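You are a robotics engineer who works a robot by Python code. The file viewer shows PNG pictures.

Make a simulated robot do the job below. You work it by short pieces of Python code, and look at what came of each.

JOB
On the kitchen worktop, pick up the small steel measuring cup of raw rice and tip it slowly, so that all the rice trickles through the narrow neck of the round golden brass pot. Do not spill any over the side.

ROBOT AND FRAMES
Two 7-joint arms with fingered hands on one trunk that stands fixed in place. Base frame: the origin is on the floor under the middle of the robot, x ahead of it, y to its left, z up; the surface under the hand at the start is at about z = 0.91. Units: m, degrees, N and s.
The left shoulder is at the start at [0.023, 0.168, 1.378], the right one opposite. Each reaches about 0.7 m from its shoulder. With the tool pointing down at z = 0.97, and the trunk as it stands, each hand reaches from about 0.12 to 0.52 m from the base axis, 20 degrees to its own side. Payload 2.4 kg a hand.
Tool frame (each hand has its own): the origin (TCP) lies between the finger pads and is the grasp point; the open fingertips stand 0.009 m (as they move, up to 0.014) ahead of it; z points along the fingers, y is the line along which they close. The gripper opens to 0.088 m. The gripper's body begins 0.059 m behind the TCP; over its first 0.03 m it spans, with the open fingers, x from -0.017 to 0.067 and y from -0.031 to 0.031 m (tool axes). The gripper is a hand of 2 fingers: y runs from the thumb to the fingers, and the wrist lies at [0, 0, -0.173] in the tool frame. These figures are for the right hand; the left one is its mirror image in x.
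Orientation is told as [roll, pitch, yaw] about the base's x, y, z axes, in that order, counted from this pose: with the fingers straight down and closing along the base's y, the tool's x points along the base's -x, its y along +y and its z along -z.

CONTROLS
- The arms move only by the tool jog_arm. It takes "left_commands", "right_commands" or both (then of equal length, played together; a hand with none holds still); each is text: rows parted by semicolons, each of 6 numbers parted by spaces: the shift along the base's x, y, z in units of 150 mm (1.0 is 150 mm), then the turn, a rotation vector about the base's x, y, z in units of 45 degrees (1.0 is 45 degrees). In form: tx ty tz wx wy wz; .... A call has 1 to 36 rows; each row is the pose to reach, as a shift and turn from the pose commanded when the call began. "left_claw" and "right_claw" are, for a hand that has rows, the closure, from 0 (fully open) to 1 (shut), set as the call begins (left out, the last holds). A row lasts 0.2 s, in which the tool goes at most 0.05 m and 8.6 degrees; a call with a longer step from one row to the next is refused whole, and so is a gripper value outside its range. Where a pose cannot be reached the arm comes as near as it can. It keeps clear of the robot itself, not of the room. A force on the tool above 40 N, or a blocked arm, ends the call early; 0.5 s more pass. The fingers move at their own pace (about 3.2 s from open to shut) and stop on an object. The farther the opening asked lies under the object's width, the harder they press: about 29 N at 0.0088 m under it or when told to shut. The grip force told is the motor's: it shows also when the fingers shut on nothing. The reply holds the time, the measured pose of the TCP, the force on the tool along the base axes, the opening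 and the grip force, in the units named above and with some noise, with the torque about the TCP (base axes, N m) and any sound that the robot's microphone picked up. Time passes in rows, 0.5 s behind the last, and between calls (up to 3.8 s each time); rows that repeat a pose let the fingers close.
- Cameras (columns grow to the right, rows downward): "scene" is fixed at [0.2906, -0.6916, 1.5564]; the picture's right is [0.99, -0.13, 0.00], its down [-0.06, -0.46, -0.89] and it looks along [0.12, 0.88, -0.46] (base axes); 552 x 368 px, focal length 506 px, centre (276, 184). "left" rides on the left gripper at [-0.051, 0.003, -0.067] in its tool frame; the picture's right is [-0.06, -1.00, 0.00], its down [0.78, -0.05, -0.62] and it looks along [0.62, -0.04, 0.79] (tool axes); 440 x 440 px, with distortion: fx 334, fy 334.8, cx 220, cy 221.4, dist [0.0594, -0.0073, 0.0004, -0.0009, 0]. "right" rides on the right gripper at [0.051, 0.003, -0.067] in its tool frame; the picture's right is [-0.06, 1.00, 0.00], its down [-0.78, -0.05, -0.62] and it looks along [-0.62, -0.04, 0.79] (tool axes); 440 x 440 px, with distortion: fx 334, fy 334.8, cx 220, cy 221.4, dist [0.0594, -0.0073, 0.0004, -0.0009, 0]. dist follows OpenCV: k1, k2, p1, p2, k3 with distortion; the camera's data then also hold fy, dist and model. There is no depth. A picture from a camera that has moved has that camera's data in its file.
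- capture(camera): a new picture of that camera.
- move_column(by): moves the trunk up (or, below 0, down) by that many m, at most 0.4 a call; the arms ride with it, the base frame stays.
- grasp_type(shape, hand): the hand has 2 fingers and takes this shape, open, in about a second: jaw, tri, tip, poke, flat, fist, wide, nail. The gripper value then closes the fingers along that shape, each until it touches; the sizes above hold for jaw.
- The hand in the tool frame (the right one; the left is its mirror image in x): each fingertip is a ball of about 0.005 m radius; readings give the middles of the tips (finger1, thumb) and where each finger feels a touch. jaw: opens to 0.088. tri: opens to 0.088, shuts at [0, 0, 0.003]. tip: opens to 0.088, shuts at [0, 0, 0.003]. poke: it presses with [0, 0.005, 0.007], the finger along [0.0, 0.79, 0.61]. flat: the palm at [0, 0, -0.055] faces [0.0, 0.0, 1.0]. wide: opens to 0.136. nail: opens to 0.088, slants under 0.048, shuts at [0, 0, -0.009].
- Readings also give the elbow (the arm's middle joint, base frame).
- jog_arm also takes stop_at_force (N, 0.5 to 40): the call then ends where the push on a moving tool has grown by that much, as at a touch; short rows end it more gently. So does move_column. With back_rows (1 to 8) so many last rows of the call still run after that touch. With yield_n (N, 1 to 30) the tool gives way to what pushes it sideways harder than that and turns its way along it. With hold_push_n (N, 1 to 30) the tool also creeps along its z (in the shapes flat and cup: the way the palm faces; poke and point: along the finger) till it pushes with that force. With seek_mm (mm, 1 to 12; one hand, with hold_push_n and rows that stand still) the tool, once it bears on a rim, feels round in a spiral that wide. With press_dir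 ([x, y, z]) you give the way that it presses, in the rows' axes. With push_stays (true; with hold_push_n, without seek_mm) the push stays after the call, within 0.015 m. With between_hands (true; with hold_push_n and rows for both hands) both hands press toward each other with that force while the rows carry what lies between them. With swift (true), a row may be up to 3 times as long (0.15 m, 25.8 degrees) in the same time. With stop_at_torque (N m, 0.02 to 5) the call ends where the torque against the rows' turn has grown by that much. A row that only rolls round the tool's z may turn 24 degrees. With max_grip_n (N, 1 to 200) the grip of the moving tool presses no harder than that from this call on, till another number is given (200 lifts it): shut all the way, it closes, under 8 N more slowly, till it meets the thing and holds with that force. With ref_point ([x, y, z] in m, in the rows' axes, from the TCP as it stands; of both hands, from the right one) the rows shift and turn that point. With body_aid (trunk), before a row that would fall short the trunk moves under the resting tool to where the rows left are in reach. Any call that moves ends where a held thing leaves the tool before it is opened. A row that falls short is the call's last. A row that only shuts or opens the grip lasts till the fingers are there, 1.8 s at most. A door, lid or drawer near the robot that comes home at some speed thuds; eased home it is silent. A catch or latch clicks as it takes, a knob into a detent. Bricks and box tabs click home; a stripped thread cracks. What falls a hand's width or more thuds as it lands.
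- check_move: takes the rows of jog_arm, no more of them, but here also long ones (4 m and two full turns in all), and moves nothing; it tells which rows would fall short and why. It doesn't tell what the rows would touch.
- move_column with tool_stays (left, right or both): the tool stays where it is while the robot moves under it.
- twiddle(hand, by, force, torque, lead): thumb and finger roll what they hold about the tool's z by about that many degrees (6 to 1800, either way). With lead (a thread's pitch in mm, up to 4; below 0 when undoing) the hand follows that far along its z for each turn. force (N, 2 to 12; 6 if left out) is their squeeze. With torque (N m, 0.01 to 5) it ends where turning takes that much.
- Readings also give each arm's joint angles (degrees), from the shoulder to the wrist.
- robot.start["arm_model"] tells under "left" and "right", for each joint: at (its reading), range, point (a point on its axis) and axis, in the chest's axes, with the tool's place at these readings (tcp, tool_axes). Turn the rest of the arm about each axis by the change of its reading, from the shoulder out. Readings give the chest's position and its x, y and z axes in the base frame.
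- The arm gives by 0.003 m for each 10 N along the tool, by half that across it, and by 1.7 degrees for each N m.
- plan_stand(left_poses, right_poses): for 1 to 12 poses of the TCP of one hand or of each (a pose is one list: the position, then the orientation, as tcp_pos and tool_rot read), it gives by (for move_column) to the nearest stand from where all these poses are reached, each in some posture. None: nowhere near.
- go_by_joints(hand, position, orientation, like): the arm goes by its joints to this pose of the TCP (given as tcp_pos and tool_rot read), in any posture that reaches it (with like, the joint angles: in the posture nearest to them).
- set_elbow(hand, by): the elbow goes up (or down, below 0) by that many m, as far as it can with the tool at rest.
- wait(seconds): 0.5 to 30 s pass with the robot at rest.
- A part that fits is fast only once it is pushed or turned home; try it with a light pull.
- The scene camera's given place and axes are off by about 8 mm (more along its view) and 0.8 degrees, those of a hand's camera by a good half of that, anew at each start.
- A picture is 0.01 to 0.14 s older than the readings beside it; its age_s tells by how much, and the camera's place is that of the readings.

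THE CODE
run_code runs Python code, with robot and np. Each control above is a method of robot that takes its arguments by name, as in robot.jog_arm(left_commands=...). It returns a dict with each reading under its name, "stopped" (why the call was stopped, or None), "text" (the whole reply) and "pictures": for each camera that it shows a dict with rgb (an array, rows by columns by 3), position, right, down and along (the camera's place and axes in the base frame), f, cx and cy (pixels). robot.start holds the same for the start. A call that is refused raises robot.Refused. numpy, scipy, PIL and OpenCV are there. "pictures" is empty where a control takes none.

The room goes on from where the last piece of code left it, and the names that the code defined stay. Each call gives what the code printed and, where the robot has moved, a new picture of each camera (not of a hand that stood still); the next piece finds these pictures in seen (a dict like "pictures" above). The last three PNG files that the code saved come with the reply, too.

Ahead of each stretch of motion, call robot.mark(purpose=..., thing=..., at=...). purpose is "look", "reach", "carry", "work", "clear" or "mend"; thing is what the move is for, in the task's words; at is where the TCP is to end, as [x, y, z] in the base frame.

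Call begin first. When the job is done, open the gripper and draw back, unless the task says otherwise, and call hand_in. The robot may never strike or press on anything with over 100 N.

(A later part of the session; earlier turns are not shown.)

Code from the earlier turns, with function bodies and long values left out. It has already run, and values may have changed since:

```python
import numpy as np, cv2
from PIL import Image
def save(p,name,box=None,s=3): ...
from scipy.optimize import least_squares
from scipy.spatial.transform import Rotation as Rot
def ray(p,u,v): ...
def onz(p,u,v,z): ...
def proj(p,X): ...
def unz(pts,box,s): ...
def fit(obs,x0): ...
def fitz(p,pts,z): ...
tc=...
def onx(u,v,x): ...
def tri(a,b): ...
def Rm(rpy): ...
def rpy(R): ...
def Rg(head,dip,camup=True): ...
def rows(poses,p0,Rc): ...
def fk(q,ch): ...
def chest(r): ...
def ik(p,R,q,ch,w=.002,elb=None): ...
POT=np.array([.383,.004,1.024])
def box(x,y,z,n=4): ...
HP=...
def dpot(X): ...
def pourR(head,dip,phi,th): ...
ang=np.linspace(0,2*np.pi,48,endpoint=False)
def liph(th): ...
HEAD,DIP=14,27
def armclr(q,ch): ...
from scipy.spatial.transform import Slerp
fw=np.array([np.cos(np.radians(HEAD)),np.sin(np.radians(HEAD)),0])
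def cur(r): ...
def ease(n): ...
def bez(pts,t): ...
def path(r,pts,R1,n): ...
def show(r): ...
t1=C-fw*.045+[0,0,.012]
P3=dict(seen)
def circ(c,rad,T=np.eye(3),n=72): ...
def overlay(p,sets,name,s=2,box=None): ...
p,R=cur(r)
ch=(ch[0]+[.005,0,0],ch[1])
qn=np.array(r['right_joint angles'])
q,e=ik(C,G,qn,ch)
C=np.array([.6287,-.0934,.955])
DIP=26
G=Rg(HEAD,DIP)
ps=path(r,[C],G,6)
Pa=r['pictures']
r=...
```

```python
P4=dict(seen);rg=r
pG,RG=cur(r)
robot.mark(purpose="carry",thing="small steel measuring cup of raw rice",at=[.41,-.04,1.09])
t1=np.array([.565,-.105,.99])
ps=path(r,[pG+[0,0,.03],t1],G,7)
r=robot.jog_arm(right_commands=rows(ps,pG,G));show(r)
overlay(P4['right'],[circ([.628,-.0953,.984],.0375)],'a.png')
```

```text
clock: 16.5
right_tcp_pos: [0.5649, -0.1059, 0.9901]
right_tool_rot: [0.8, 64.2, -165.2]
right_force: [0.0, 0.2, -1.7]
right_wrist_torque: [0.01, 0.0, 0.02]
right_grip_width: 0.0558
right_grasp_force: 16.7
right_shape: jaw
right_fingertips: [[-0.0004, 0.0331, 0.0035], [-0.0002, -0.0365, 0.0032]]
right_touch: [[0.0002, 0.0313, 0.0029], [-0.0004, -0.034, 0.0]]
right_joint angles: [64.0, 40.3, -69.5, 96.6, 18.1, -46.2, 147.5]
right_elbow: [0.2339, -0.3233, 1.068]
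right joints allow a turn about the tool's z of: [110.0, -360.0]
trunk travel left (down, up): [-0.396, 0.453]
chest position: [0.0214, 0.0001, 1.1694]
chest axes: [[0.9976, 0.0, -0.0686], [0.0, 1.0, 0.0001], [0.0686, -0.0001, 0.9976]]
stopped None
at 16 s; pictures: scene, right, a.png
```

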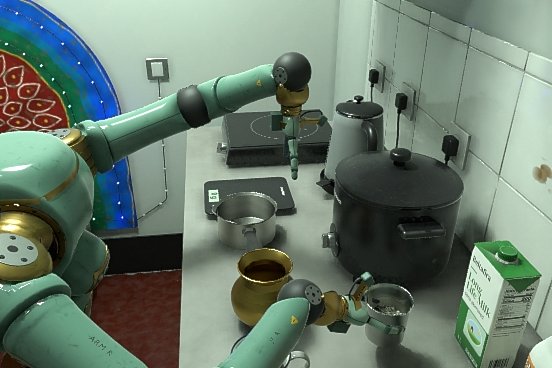

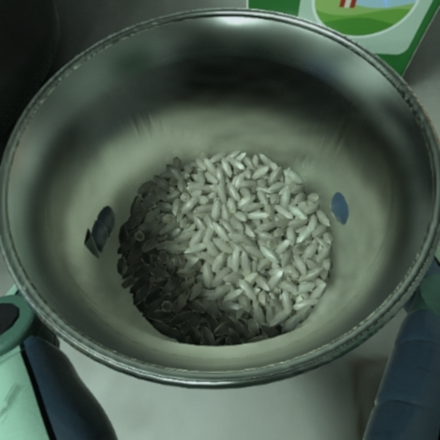

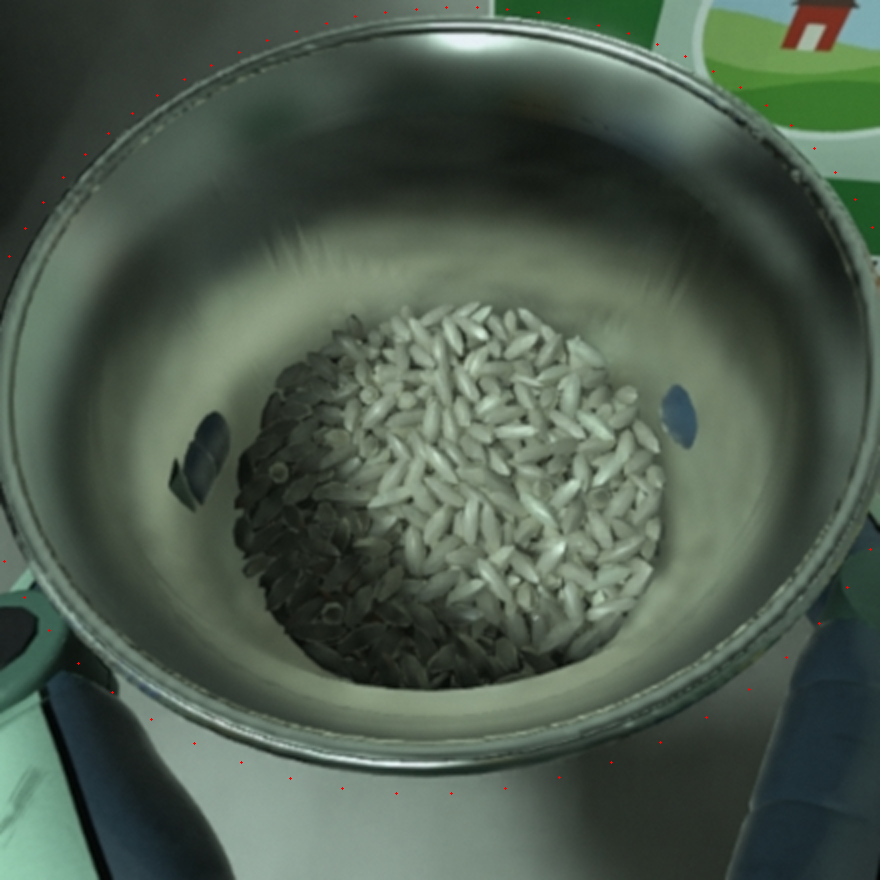

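```python
r=robot.move_column(by=.15);print(r['text'])
```

```text
clock: 18.8
left_tcp_pos: [0.4467, 0.1525, 1.2938]
left_tool_rot: [-0.1, 0.2, 0.0]
left_force: [-0.7, 0.1, 1.3]
left_wrist_torque: [0.0, 0.0, 0.0]
left_grip_width: 0.0879
left_grasp_force: 0.1
left_shape: jaw
left_fingertips: [[-0.0001, 0.0493, 0.0027], [-0.0002, -0.0496, 0.0034]]
left_joint angles: [98.9, 32.7, -69.5, 76.4, -89.2, 115.3, -45.0]
left_elbow: [0.263, 0.2921, 1.3605]
right_tcp_pos: [0.5658, -0.105, 1.1392]
right_tool_rot: [0.6, 64.0, -165.6]
right_force: [0.8, -1.3, -1.4]
right_wrist_torque: [-0.02, -0.02, 0.01]
right_grip_width: 0.0558
right_grasp_force: 15.8
right_shape: jaw
right_fingertips: [[-0.0004, 0.0331, 0.0035], [-0.0002, -0.0365, 0.0032]]
right_touch: [[0.0004, 0.0316, 0.003], [-0.0005, -0.034, 0.0003]]
right_joint angles: [36.8, 16.8, -24.1, 92.7, 15.8, -55.6, 104.4]
right_elbow: [0.1959, -0.2368, 1.1215]
trunk travel left (down, up): [-0.546, 0.303]
chest position: [0.01, 0.0008, 1.3188]
chest axes: [[0.9997, 0.0, -0.0235], [0.0, 1.0, -0.0004], [0.0235, 0.0004, 0.9997]]
at 19 s; pictures: scene, right, left
```

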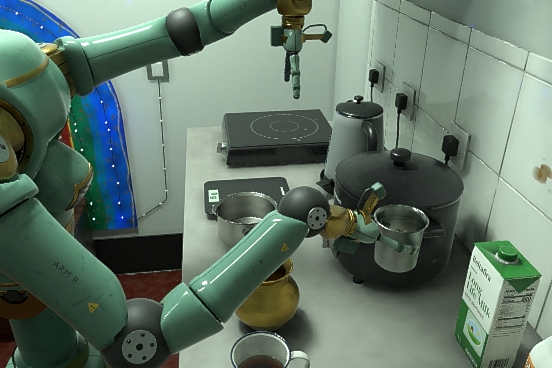

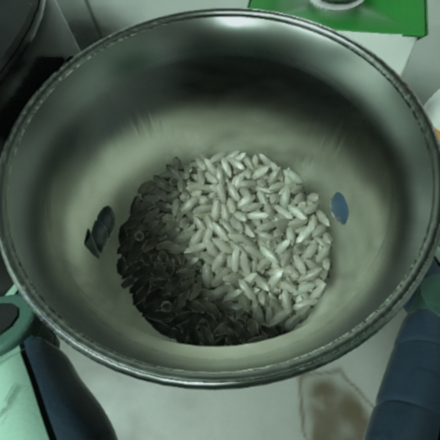

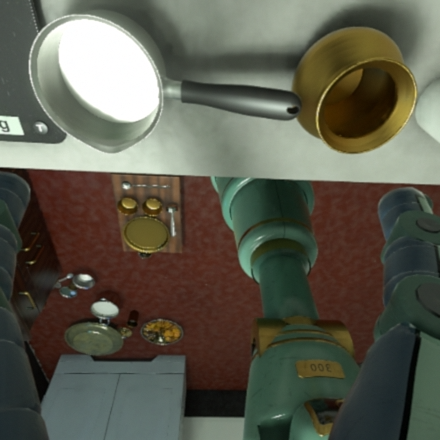

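```python
P5=dict(seen);r5=r
RIMC_t=RG.T@np.array([0,0,.028])+[0,-.0013,0]   # rim centre in the tool frame
CUPT=RG.T                                       # cup axes in the tool frame
CUPP=np.array([[rr*np.cos(a),rr*np.sin(a),h] for rr,h in [*zip(np.linspace(.031,.034,14),np.linspace(-.073,-.005,14)),(.0377,0)] for a in ang])
CUP_t=CUPP@CUPT.T+RIMC_t
HP['fing']=np.array([[a,s*(.033+t*.009),-.055+t*.064] for a in (-.008,0,.008) for s in (-1,1) for t in np.linspace(0,1,8)])
PH,PHI=82,42
def Rz(a): return Rot.from_euler('z',a,degrees=True).as_matrix()
def ori(head,th):
    a=np.radians(head+PHI);d=np.array([np.cos(a),np.sin(a),0]);T=Rot.from_rotvec(np.cross([0,0,1],d)*np.radians(th)).as_matrix()
    return d,T,T@Rz(head-HEAD)@RG
def pour(th,up=0,back=.01):
    d,T,R=ori(PH,th)
    return POT-d*back+[0,0,liph(th)+up]-T@d*.0377-R@RIMC_t,R
def clr(p,R): return {k:int(1000*dpot(v@R.T+p)) for k,v in {**HP,'cup':CUP_t}.items()}
for th in (35,45,55,65,75,85,95,110,125,135): print(th,pour(th)[0],clr(*pour(th)))
p0,Ra=cur(r);pe,Re=pour(40,.008)
n=18
carry=[]
for t in ease(n):
    s=np.clip((t-.35)/.65,0,1)
    carry.append((bez([p0,[.48,-.09,1.14],pe+[.015,-.02,.02],pe],t),ori(HEAD+(PH-HEAD)*t,40*s*s)[2]))
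print([min(clr(*x).values()) for x in carry])
print(robot.check_move(right_commands=rows(carry+[pour(th) for th in range(50,140,5)],p0,Ra))['text'])
```

```text
35 [ 0.416  -0.0433  1.0855] {'cam': 111, 'box': 105, 'body': 90, 'fing': 33, 'cup': 10}
45 [ 0.4157 -0.0428  1.0785] {'cam': 100, 'box': 99, 'body': 85, 'fing': 23, 'cup': 11}
55 [ 0.4146 -0.0411  1.0752] {'cam': 92, 'box': 96, 'body': 80, 'fing': 18, 'cup': 12}
65 [ 0.4127 -0.0383  1.0728] {'cam': 83, 'box': 92, 'body': 73, 'fing': 15, 'cup': 12}
75 [ 0.4101 -0.0344  1.071 ] {'cam': 70, 'box': 88, 'body': 65, 'fing': 11, 'cup': 11}
85 [ 0.4069 -0.0297  1.0723] {'cam': 57, 'box': 86, 'body': 59, 'fing': 11, 'cup': 11}
95 [ 0.4031 -0.0241  1.0749] {'cam': 46, 'box': 86, 'body': 55, 'fing': 13, 'cup': 9}
110 [ 0.3967 -0.0146  1.0798] {'cam': 32, 'box': 85, 'body': 49, 'fing': 19, 'cup': 9}
125 [ 0.3898 -0.0044  1.0816] {'cam': 21, 'box': 81, 'body': 41, 'fing': 24, 'cup': 9}
135 [0.3852 0.0025 1.0811] {'cam': 17, 'box': 76, 'body': 35, 'fing': 28, 'cup': 9}
[137, 135, 132, 123, 112, 99, 86, 74, 62, 51, 41, 33, 26, 21, 18, 17, 17, 17]
every row is in reach
right fingertips at the last pose, as now bent (base frame): [[0.4, 0.028, 1.096], [0.375, -0.029, 1.064]]
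at 19 s; pictures: scene
```

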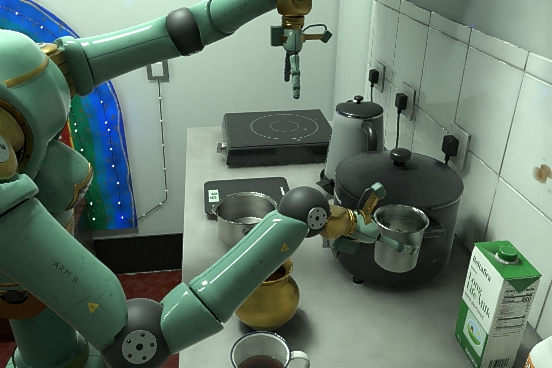

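```python
robot.mark(purpose="carry",thing="small steel measuring cup of raw rice",at=pe.round(3).tolist())
r=robot.jog_arm(right_commands=rows(carry,p0,Ra));show(r);print(pe,rpy(Re))
```

```text
clock: 22.9
right_tcp_pos: [0.4154, -0.0439, 1.0909]
right_tool_rot: [29.7, 28.4, -75.2]
right_force: [0.1, -0.9, -2.4]
right_wrist_torque: [0.03, 0.0, 0.02]
right_grip_width: 0.0558
right_grasp_force: 15.9
right_shape: jaw
right_fingertips: [[-0.0004, 0.0334, 0.0041], [-0.0002, -0.0365, 0.0032]]
right_touch: [[-0.0001, 0.03, 0.0025], [0.0, -0.034, -0.0014]]
right_joint angles: [41.6, 37.4, -47.0, 112.2, 56.9, -68.7, 46.9]
right_elbow: [0.1862, -0.3152, 1.1555]
right joints allow a turn about the tool's z of: [170.0, -300.0]
trunk travel left (down, up): [-0.546, 0.303]
chest position: [0.0095, 0.0003, 1.3188]
chest axes: [[0.9997, 0.0, -0.0231], [0.0, 1.0, 0.0], [0.0231, 0.0, 0.9997]]
stopped None
[ 0.416  -0.0432  1.09  ] [ 29.6722  28.6114 -75.0206]
at 23 s; pictures: scene, right
```

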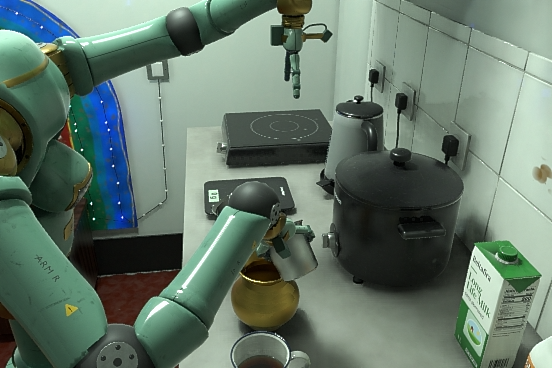

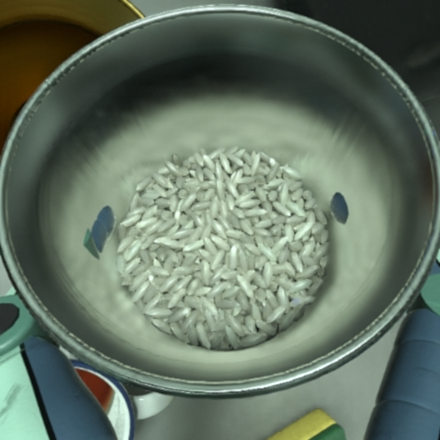

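```python
P6=dict(seen);r6=r
L6=robot.capture(camera='left')['pictures']['left']
c6=robot.capture(camera='right');R6=c6['pictures']['right'];print(c6['text'][:100])
p,R=cur(r)
sets=[circ(POT,.0467),circ(p+R@RIMC_t,.0377,R@CUPT)]
overlay(L6,sets,'a.png',s=5,box=(280,10,440,190))
overlay(R6,sets,'b.png',s=2)
save(P5['right'],'c.png',s=2)
```

```text
taken
at 23 s; pictures: a.png, b.png, c.png
```

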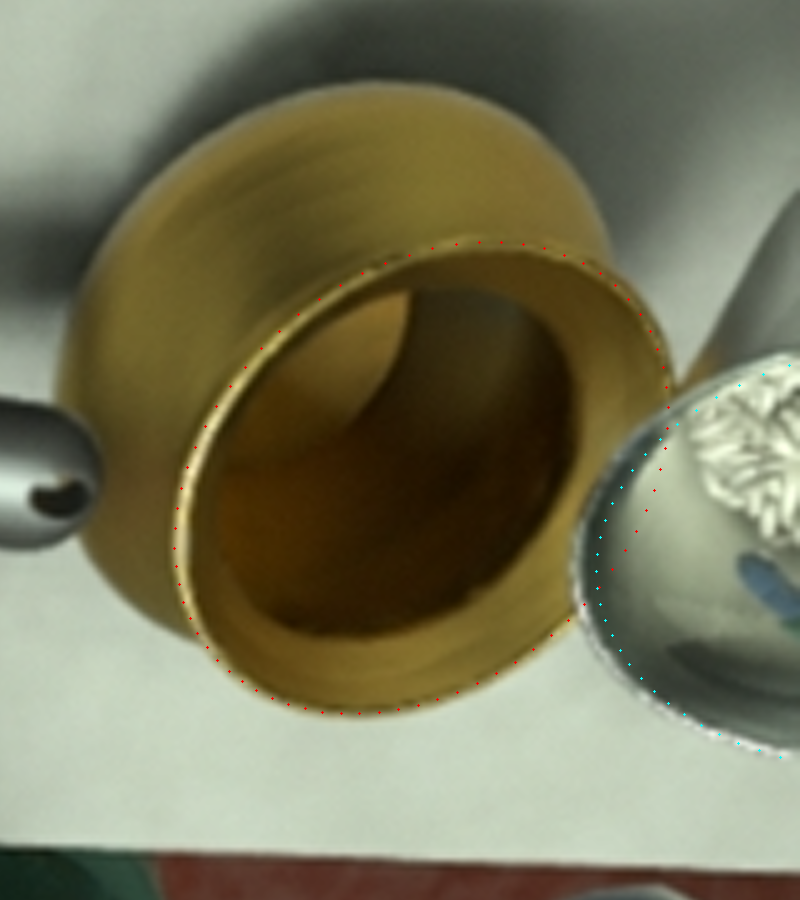

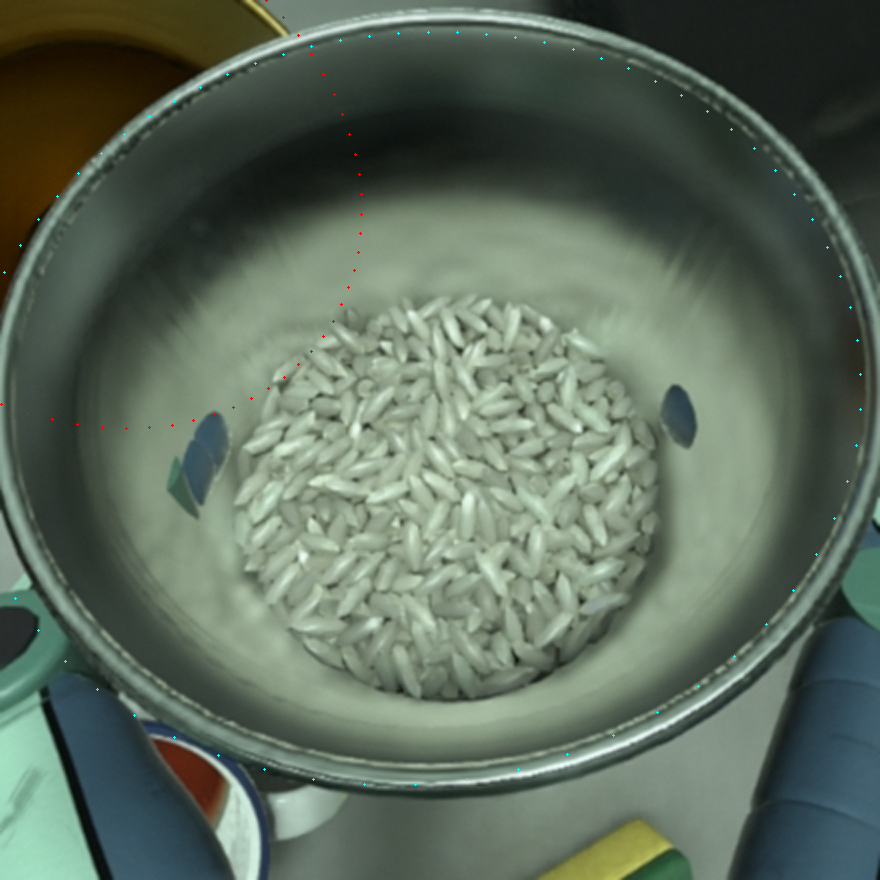

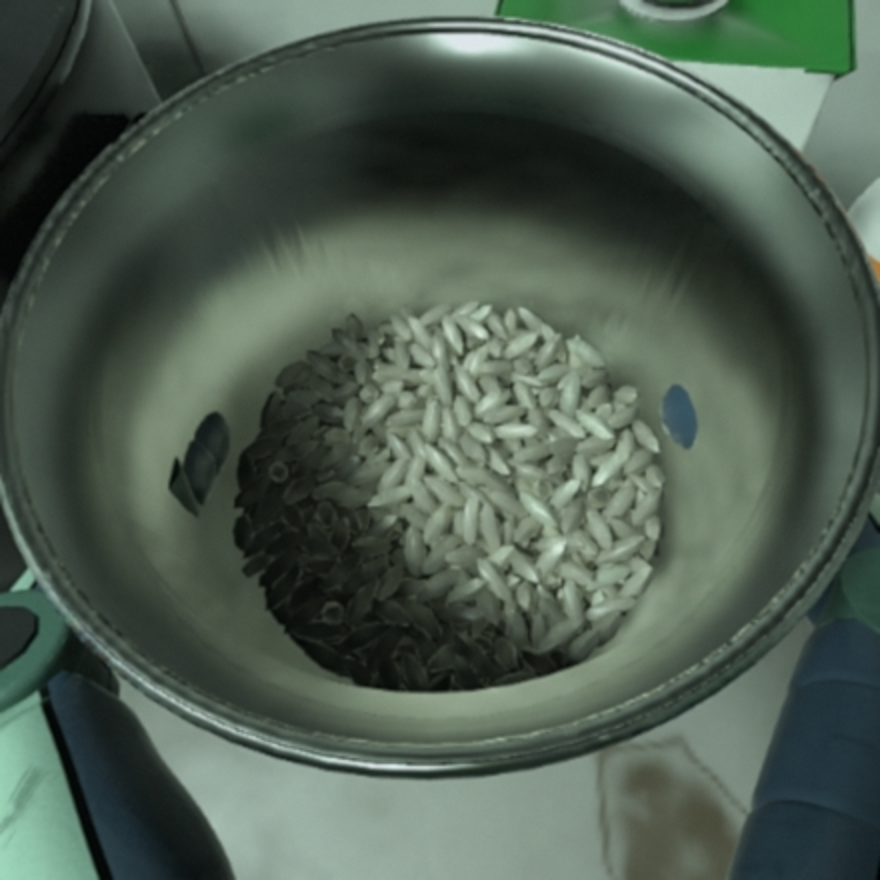

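```python
rim5=np.array([(460,15),(300,40),(170,98),(70,190),(12,295),(15,545),(70,632),(170,712),(300,762),(430,778),(560,765),(700,708),(810,615),(870,515),(865,250),(790,145),(670,60),(560,23)])/2
rim6=np.array([(450,8),(290,35),(160,95),(70,178),(12,285),(15,545),(70,645),(170,728),(300,782),(430,796),(560,782),(700,725),(810,628),(872,520),(865,235),(790,132),(670,50),(560,17)])/2
def fitrim(pts,rad=.0372):
    rs=[ray(tc,*uv) for uv in pts]
    def f(x):
        n=Rot.from_rotvec(CUPT@[x[3],x[4],0]).as_matrix()@CUPT[:,2]
        return [np.linalg.norm(o+d*((x[:3]-o)@n)/(d@n)-x[:3])-rad for o,d in rs]
    s=least_squares(f,[*RIMC_t,0,0]);x=s.x
    n=Rot.from_rotvec(CUPT@[x[3],x[4],0]).as_matrix()@CUPT[:,2]
    return x[:3],n,np.degrees(np.arctan2(-n[2],n[0])),np.std(s.fun)
print(RIMC_t,CUPT[:,2]);print(fitrim(rim5));print(fitrim(rim6))
overlay(P6['scene'],[CUP_t[::3]@R.T+p+[-.011,.018,0]],'a.png',s=8,box=(225,205,335,305))
save(P6['scene'],'b.png',s=8,box=(225,205,335,305))
```

```text
[ 0.0252 -0.0011 -0.0122] [ 0.9003  0.0068 -0.4352]
(array([ 0.0249,  0.0005, -0.0134]), array([ 0.892 ,  0.0095, -0.452 ]), np.float64(26.87252130406814), np.float64(0.00015196137191353674))
(array([ 0.025 ,  0.0006, -0.0145]), array([ 0.8808,  0.0093, -0.4735]), np.float64(28.261018249018168), np.float64(0.00018893307871629007))
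at 23 s; pictures: a.png, b.png
```

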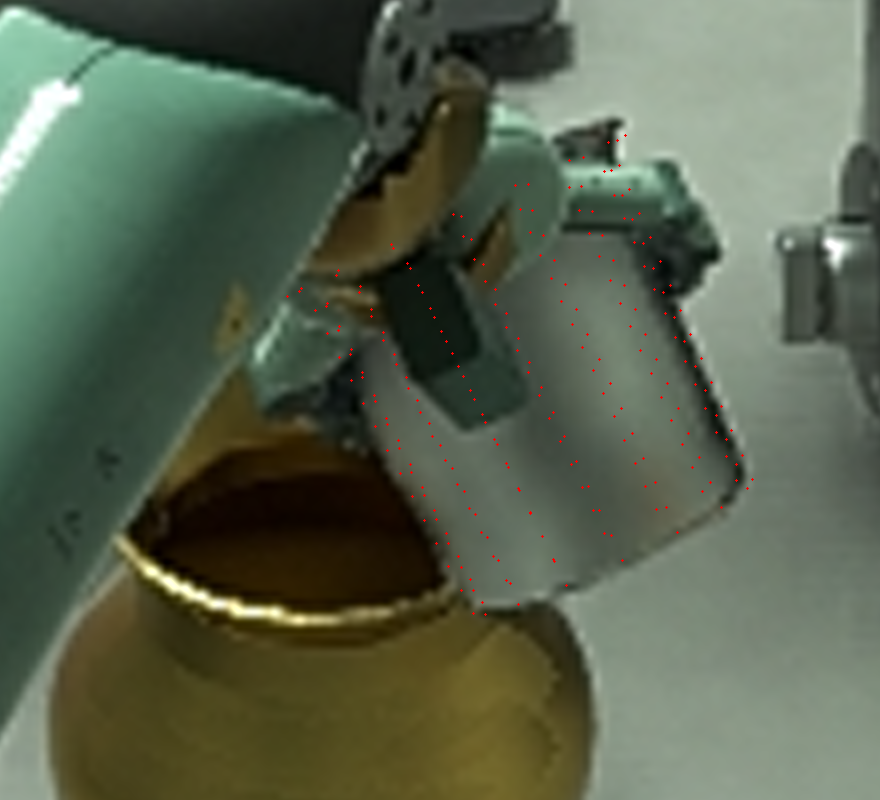

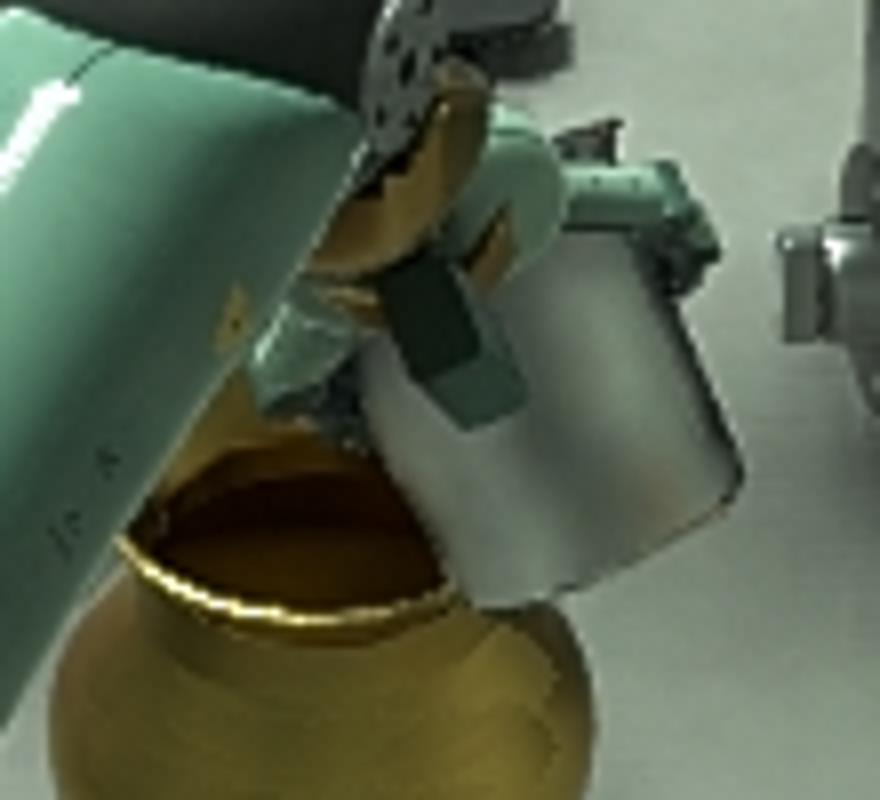

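```python
RIM0=RG.T@np.array([0,0,.028])+[0,-.0013,0]
def setpivot(al):
    global CUPT,RIMC_t,CUP_t
    Q=Rot.from_euler('y',al,degrees=True).as_matrix();o=np.array([0,0,.001])
    CUPT=Q@RG.T;RIMC_t=o+Q@(RIM0-o);CUP_t=CUPP@CUPT.T+RIMC_t
def ori(head,th):
    a=np.radians(head+PHI);d=np.array([np.cos(a),np.sin(a),0]);T=Rot.from_rotvec(np.cross([0,0,1],d)*np.radians(th)).as_matrix()
    return d,T,T@Rz(head-HEAD)@CUPT.T
def state(r):
    p,R=cur(r);n=R@CUPT[:,2];dn=-(np.array([0,0,1.])-n*n[2]);dn/=np.linalg.norm(dn)
    return dict(tilt=np.degrees(np.arccos(n[2])).round(1),dir=np.degrees(np.arctan2(n[1],n[0])).round(1),lip=(p+R@RIMC_t+dn*.0377-POT).round(4),**clr(p,R))
setpivot(2.3);POT=np.array([.3805,.0015,1.024])
print(state(r))
def seg(r,th0,th1,n,up0,up1,back=.012):
    p0,Ra=cur(r);pa,Rb=pour(th0,up0,back);dp=p0-pa;dr=Rot.from_matrix(Ra@Rb.T).as_rotvec();out=[]
    for t in np.arange(1,n+1)/n:
        p,R=pour(th0+(th1-th0)*t,up0+(up1-up0)*t,back);out.append((p+dp*(1-t),Rot.from_rotvec(dr*(1-t)).as_matrix()@R))
    return out
def look(r):
    global L
    L=robot.capture(camera='left')['pictures']['left'];p,R=cur(r)
    overlay(L,[circ(POT+[.0025,.0025,0],.0467)],'a.png',s=5,box=(280,10,440,190))
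    overlay(r['pictures']['right'],[circ(POT,.0467),circ(p+R@(RIMC_t+[0.0003,.0017,-.0011]),.0372,R@CUPT)],'b.png',s=2)
    print(state(r))
robot.mark(purpose="work",thing="tip the cup of rice into the brass pot",at=pour(125)[0].round(3).tolist())
ps=seg(r,39,62,12,.008,.003)
r=robot.jog_arm(right_commands=rows(ps,*cur(r)),max_grip_n=25);show(r);look(r)
```

```text
{'tilt': np.float64(38.5), 'dir': np.float64(126.2), 'lip': array([ 0.006 , -0.0076,  0.0647]), 'cam': 115, 'box': 109, 'body': 95, 'fing': 36, 'cup': 16}
clock: 26.0
right_tcp_pos: [0.4123, -0.0447, 1.0763]
right_tool_rot: [36.3, 6.1, -73.8]
right_force: [-0.4, 0.1, -1.8]
right_wrist_torque: [0.03, 0.04, 0.01]
right_grip_width: 0.0539
right_grasp_force: 25.4
right_shape: jaw
right_fingertips: [[-0.0003, 0.0328, 0.0029], [0.0004, -0.0368, 0.0031]]
right_touch: [[0.0003, 0.0316, 0.0031], [0.0004, -0.0326, -0.0012]]
right_joint angles: [44.3, 34.0, -57.3, 117.8, 32.0, -79.9, 51.3]
right_elbow: [0.1993, -0.3024, 1.155]
right joints allow a turn about the tool's z of: [170.0, -290.0]
trunk travel left (down, up): [-0.546, 0.303]
chest position: [0.0095, 0.0005, 1.3188]
chest axes: [[0.9997, 0.0, -0.0231], [0.0, 1.0, -0.0001], [0.0231, 0.0001, 0.9997]]
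stopped None
Traceback (most recent call last):
  File "code26", line 28, in <module>
    r=robot.jog_arm(right_commands=rows(ps,*cur(r)),max_grip_n=25);show(r);look(r)
                                                                           ~~~~^^^
  File "code26", line 24, in look
    overlay(r['pictures']['right'],[circ(POT,.0467),circ(p+R@(RIMC_t+[0.0003,.0017,-.0011]),.0372,R@CUPT)],'b.png',s=2)
            ~~~~~~~~~~~~~^^^^^^^^^
KeyError: 'right'
at 26 s; pictures: scene, right, a.png
```

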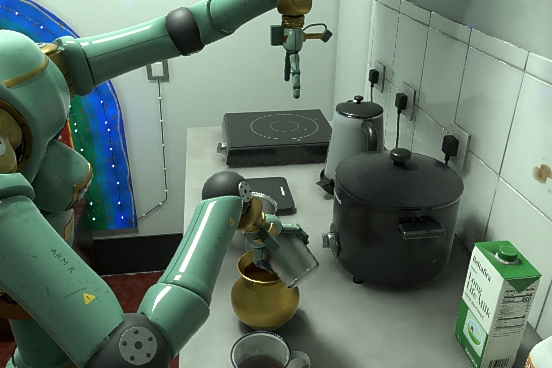

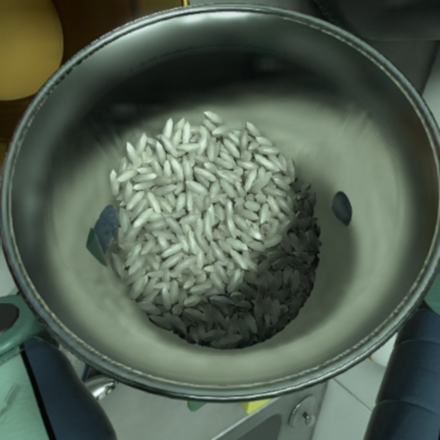

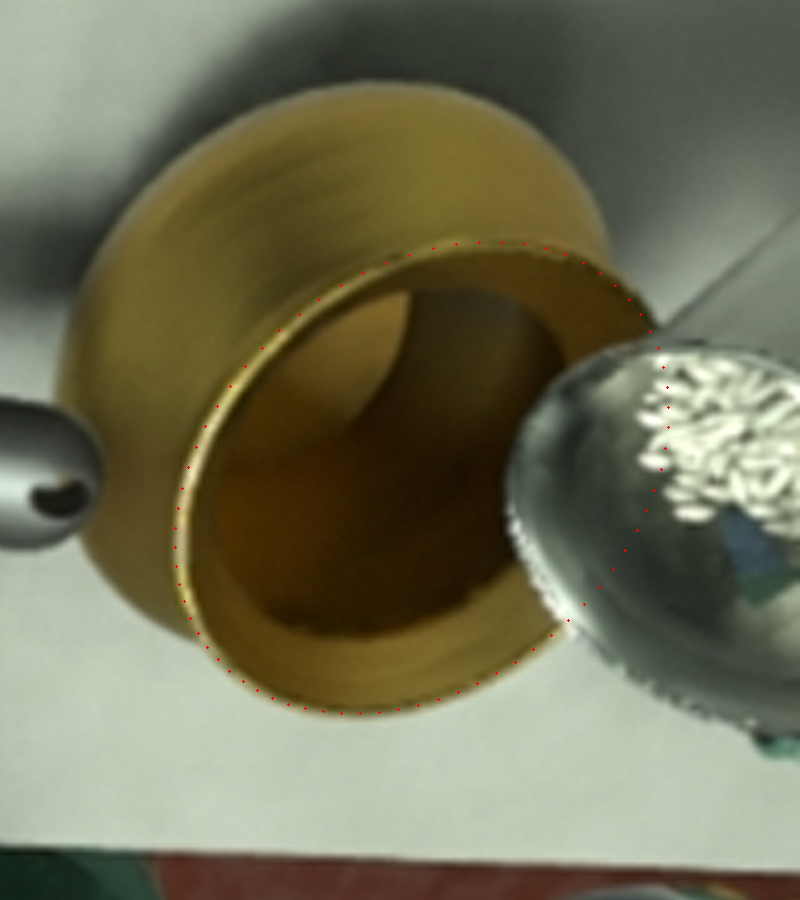

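```python
def look(r):
    global L,RR
    L=robot.capture(camera='left')['pictures']['left'];RR=robot.capture(camera='right')['pictures']['right'];p,R=cur(r)
    overlay(L,[circ(POT+[.0025,.0025,0],.0467)],'a.png',s=5,box=(280,10,440,190))
    lip=state(r)['lip']+POT
    overlay(RR,[circ(POT,.0467),circ(p+R@(RIMC_t+[0.0003,.0017,-.0011]),.0372,R@CUPT),lip-np.outer(np.linspace(0,lip[2]-.912,12),[0,0,1]),circ([POT[0],POT[1],.913],.034)],'b.png',s=2)
    print(state(r))
look(r)
```

```text
{'tilt': np.float64(61.6), 'dir': np.float64(124.3), 'lip': array([ 0.0068, -0.0113,  0.0317]), 'cam': 88, 'box': 97, 'body': 78, 'fing': 19, 'cup': 16}
at 28 s; pictures: a.png, b.png
```

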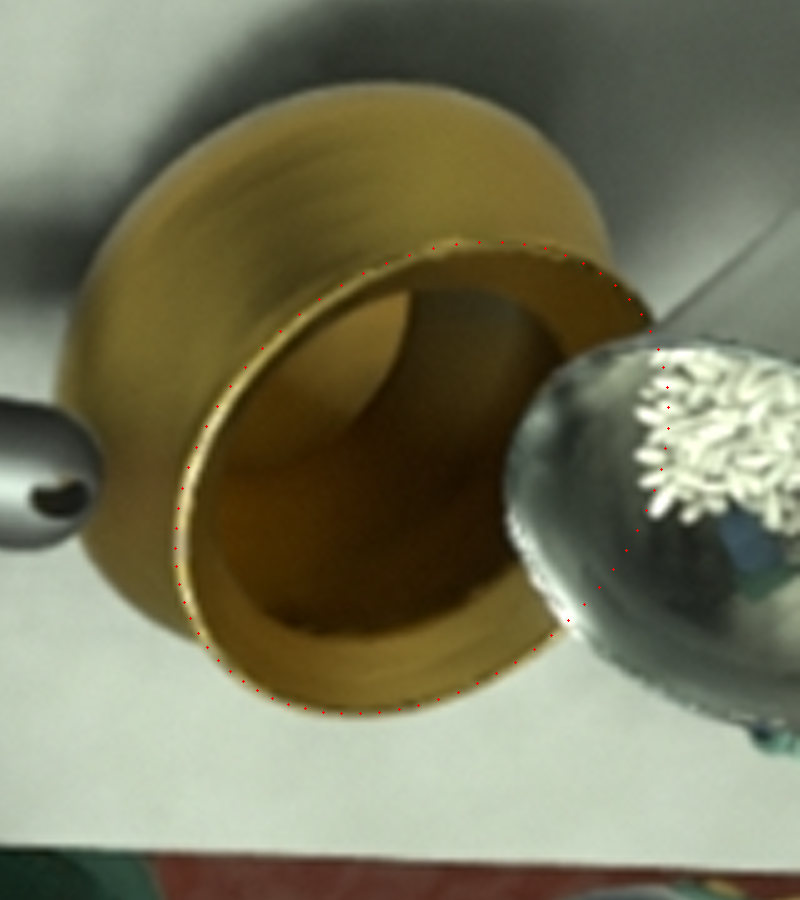

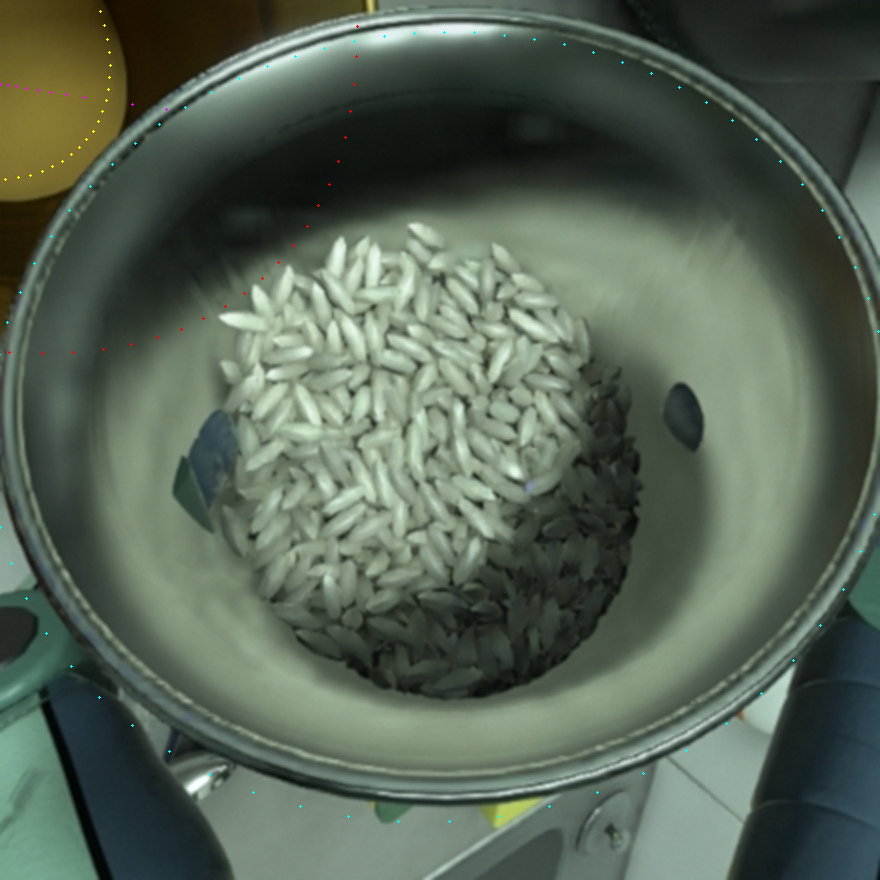

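```python
setpivot(2.6)
ps=seg(r,62,82,25,.003,0,back=.011)
r=robot.jog_arm(right_commands=rows(ps,*cur(r)));show(r);look(r)
```

```text
clock: 33.7
right_tcp_pos: [0.4058, -0.0339, 1.0719]
right_tool_rot: [43.1, -13.6, -75.0]
right_force: [-1.1, -0.6, -1.1]
right_wrist_torque: [0.01, -0.02, -0.04]
right_grip_width: 0.0539
right_grasp_force: 24.9
right_shape: jaw
right_fingertips: [[-0.0003, 0.0328, 0.0029], [0.0004, -0.0368, 0.0031]]
right_touch: [[0.0003, 0.0315, 0.0023], [0.0001, -0.0331, -0.0011]]
right_joint angles: [47.3, 28.2, -69.9, 119.1, 10.7, -92.1, 52.5]
right_elbow: [0.2143, -0.2737, 1.1489]
right joints allow a turn about the tool's z of: [160.0, -290.0]
trunk travel left (down, up): [-0.546, 0.303]
chest position: [0.0096, 0.0002, 1.3174]
chest axes: [[0.9997, 0.0, -0.0233], [0.0, 1.0, -0.0003], [0.0233, 0.0003, 0.9997]]
stopped None
{'tilt': np.float64(82.2), 'dir': np.float64(123.8), 'lip': array([ 0.0062, -0.0086,  0.0135]), 'cam': 58, 'box': 86, 'body': 59, 'fing': 10, 'cup': 12}
at 34 s; pictures: scene, right, a.png, b.png
```

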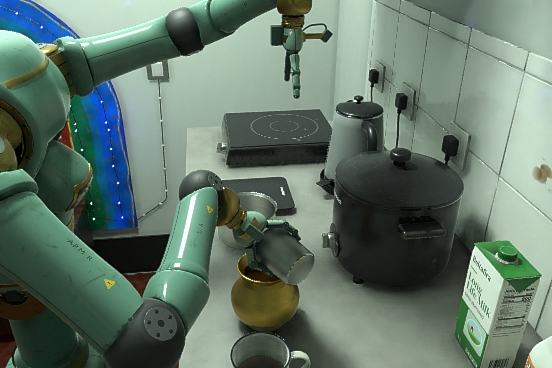

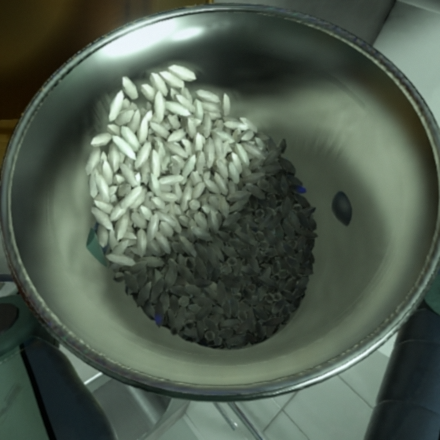

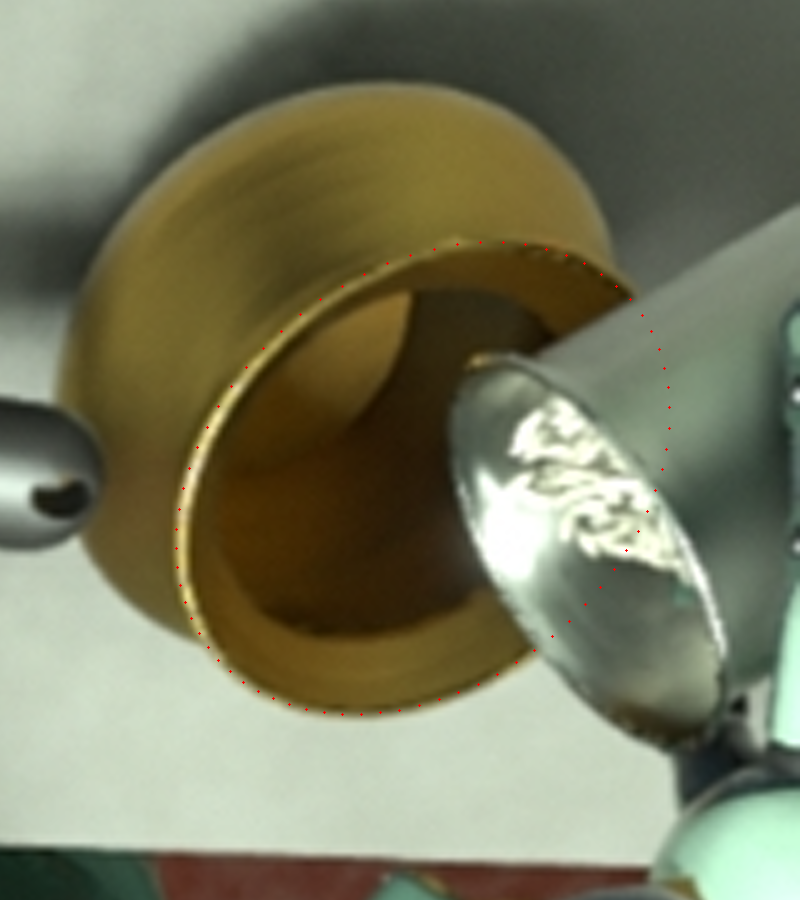

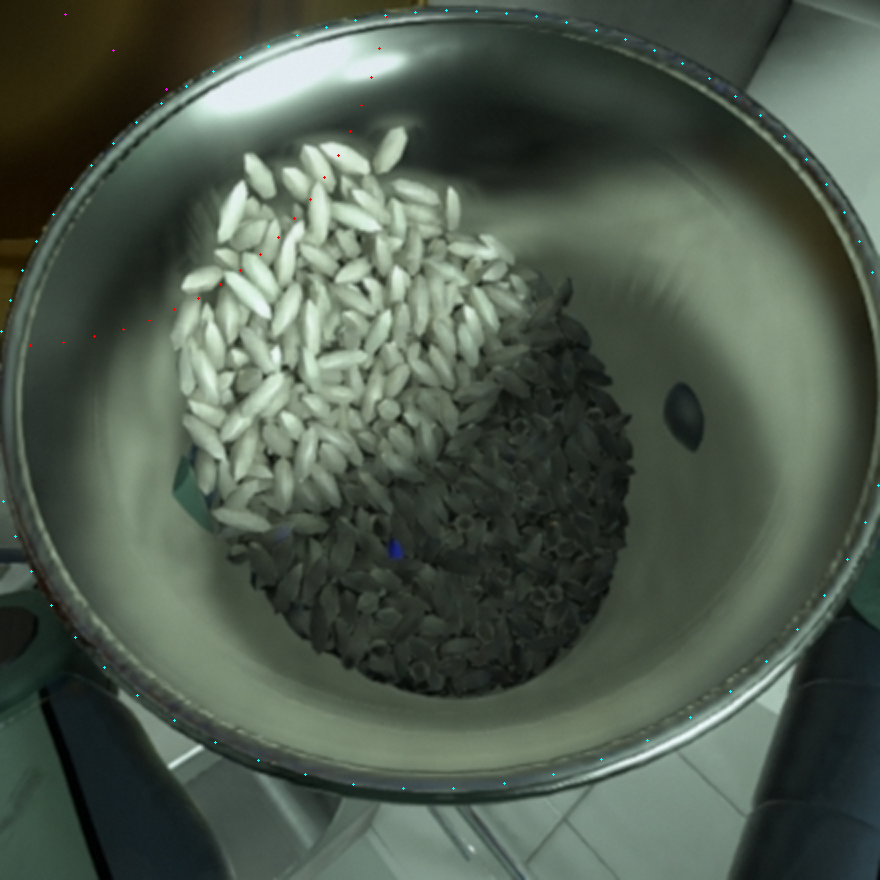

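```python
ps=seg(r,82,99,36,0,0,back=.011)
r=robot.jog_arm(right_commands=rows(ps,*cur(r)));show(r);look(r)
```

```text
clock: 46.2
right_tcp_pos: [0.3992, -0.0236, 1.0762]
right_tool_rot: [49.2, -29.3, -77.3]
right_force: [-0.4, 0.1, -1.5]
right_wrist_torque: [0.03, -0.01, -0.02]
right_grip_width: 0.0539
right_grasp_force: 24.9
right_shape: jaw
right_fingertips: [[-0.0003, 0.0328, 0.0029], [-0.0008, -0.0349, 0.0023]]
right_touch: [[0.0013, 0.0313, 0.0029], [0.0003, -0.0331, -0.0008]]
right_joint angles: [49.7, 22.5, -79.6, 117.2, -3.9, -102.2, 49.4]
right_elbow: [0.2219, -0.2468, 1.1502]
right joints allow a turn about the tool's z of: [170.0, -290.0]
trunk travel left (down, up): [-0.546, 0.303]
chest position: [0.0095, 0.0004, 1.3174]
chest axes: [[0.9997, 0.0, -0.0233], [0.0, 1.0, -0.0005], [0.0233, 0.0005, 0.9997]]
stopped None
{'tilt': np.float64(98.9), 'dir': np.float64(123.8), 'lip': array([ 0.0059, -0.0077,  0.0098]), 'cam': 39, 'box': 84, 'body': 51, 'fing': 14, 'cup': 8}
at 47 s; pictures: scene, right, a.png, b.png
```

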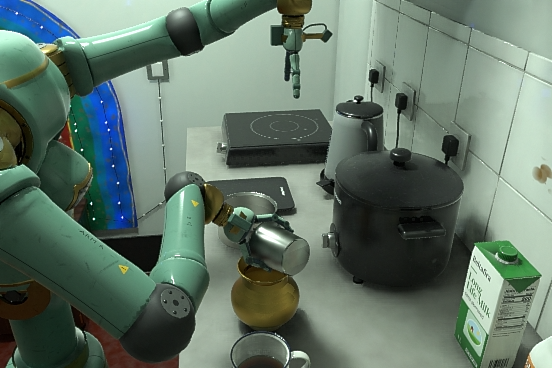

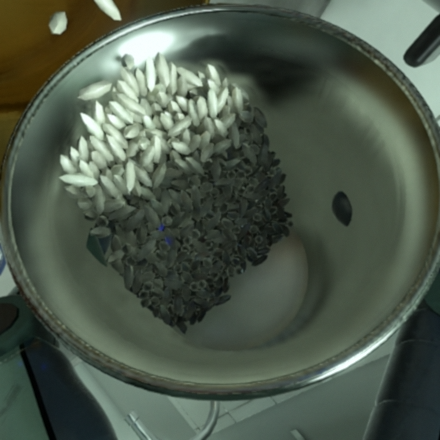

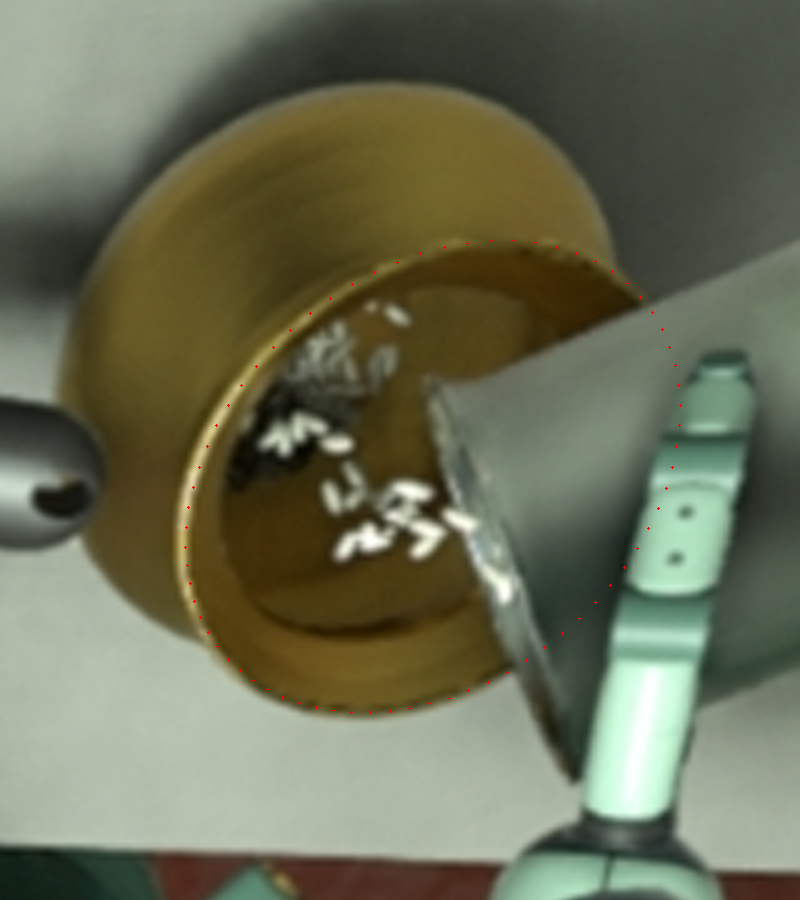

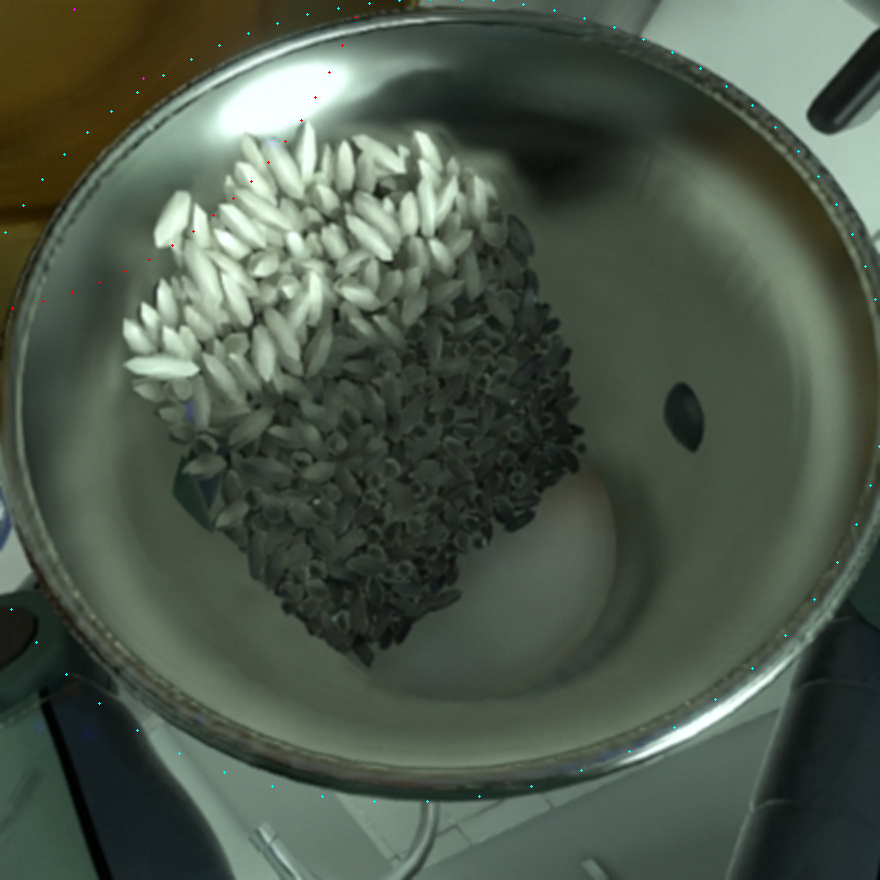

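```python
ps=seg(r,99,113,36,0,-.001,back=.016)
r=robot.jog_arm(right_commands=rows(ps,*cur(r)));show(r);look(r)
```

```text
clock: 58.1
right_tcp_pos: [0.3977, -0.02, 1.0808]
right_tool_rot: [55.7, -42.4, -80.9]
right_force: [0.3, -0.3, -0.6]
right_wrist_torque: [0.02, 0.0, 0.02]
right_grip_width: 0.054
right_grasp_force: 25.2
right_shape: jaw
right_fingertips: [[-0.0003, 0.0328, 0.0029], [-0.0008, -0.0349, 0.0023]]
right_touch: [[0.0002, 0.0311, 0.0032], [-0.0002, -0.0336, -0.0016]]
right_joint angles: [52.2, 19.0, -88.6, 113.5, -13.8, -108.1, 46.3]
right_elbow: [0.2316, -0.2316, 1.1517]
right joints allow a turn about the tool's z of: [170.0, -280.0]
trunk travel left (down, up): [-0.546, 0.303]
chest position: [0.0095, 0.0005, 1.3178]
chest axes: [[0.9997, 0.0, -0.0229], [0.0, 1.0, -0.0006], [0.0229, 0.0006, 0.9997]]
stopped None
{'tilt': np.float64(113.0), 'dir': np.float64(124.1), 'lip': array([ 0.0104, -0.0132,  0.0104]), 'cam': 23, 'box': 83, 'body': 45, 'fing': 21, 'cup': 9}
at 59 s; pictures: scene, right, a.png, b.png
```

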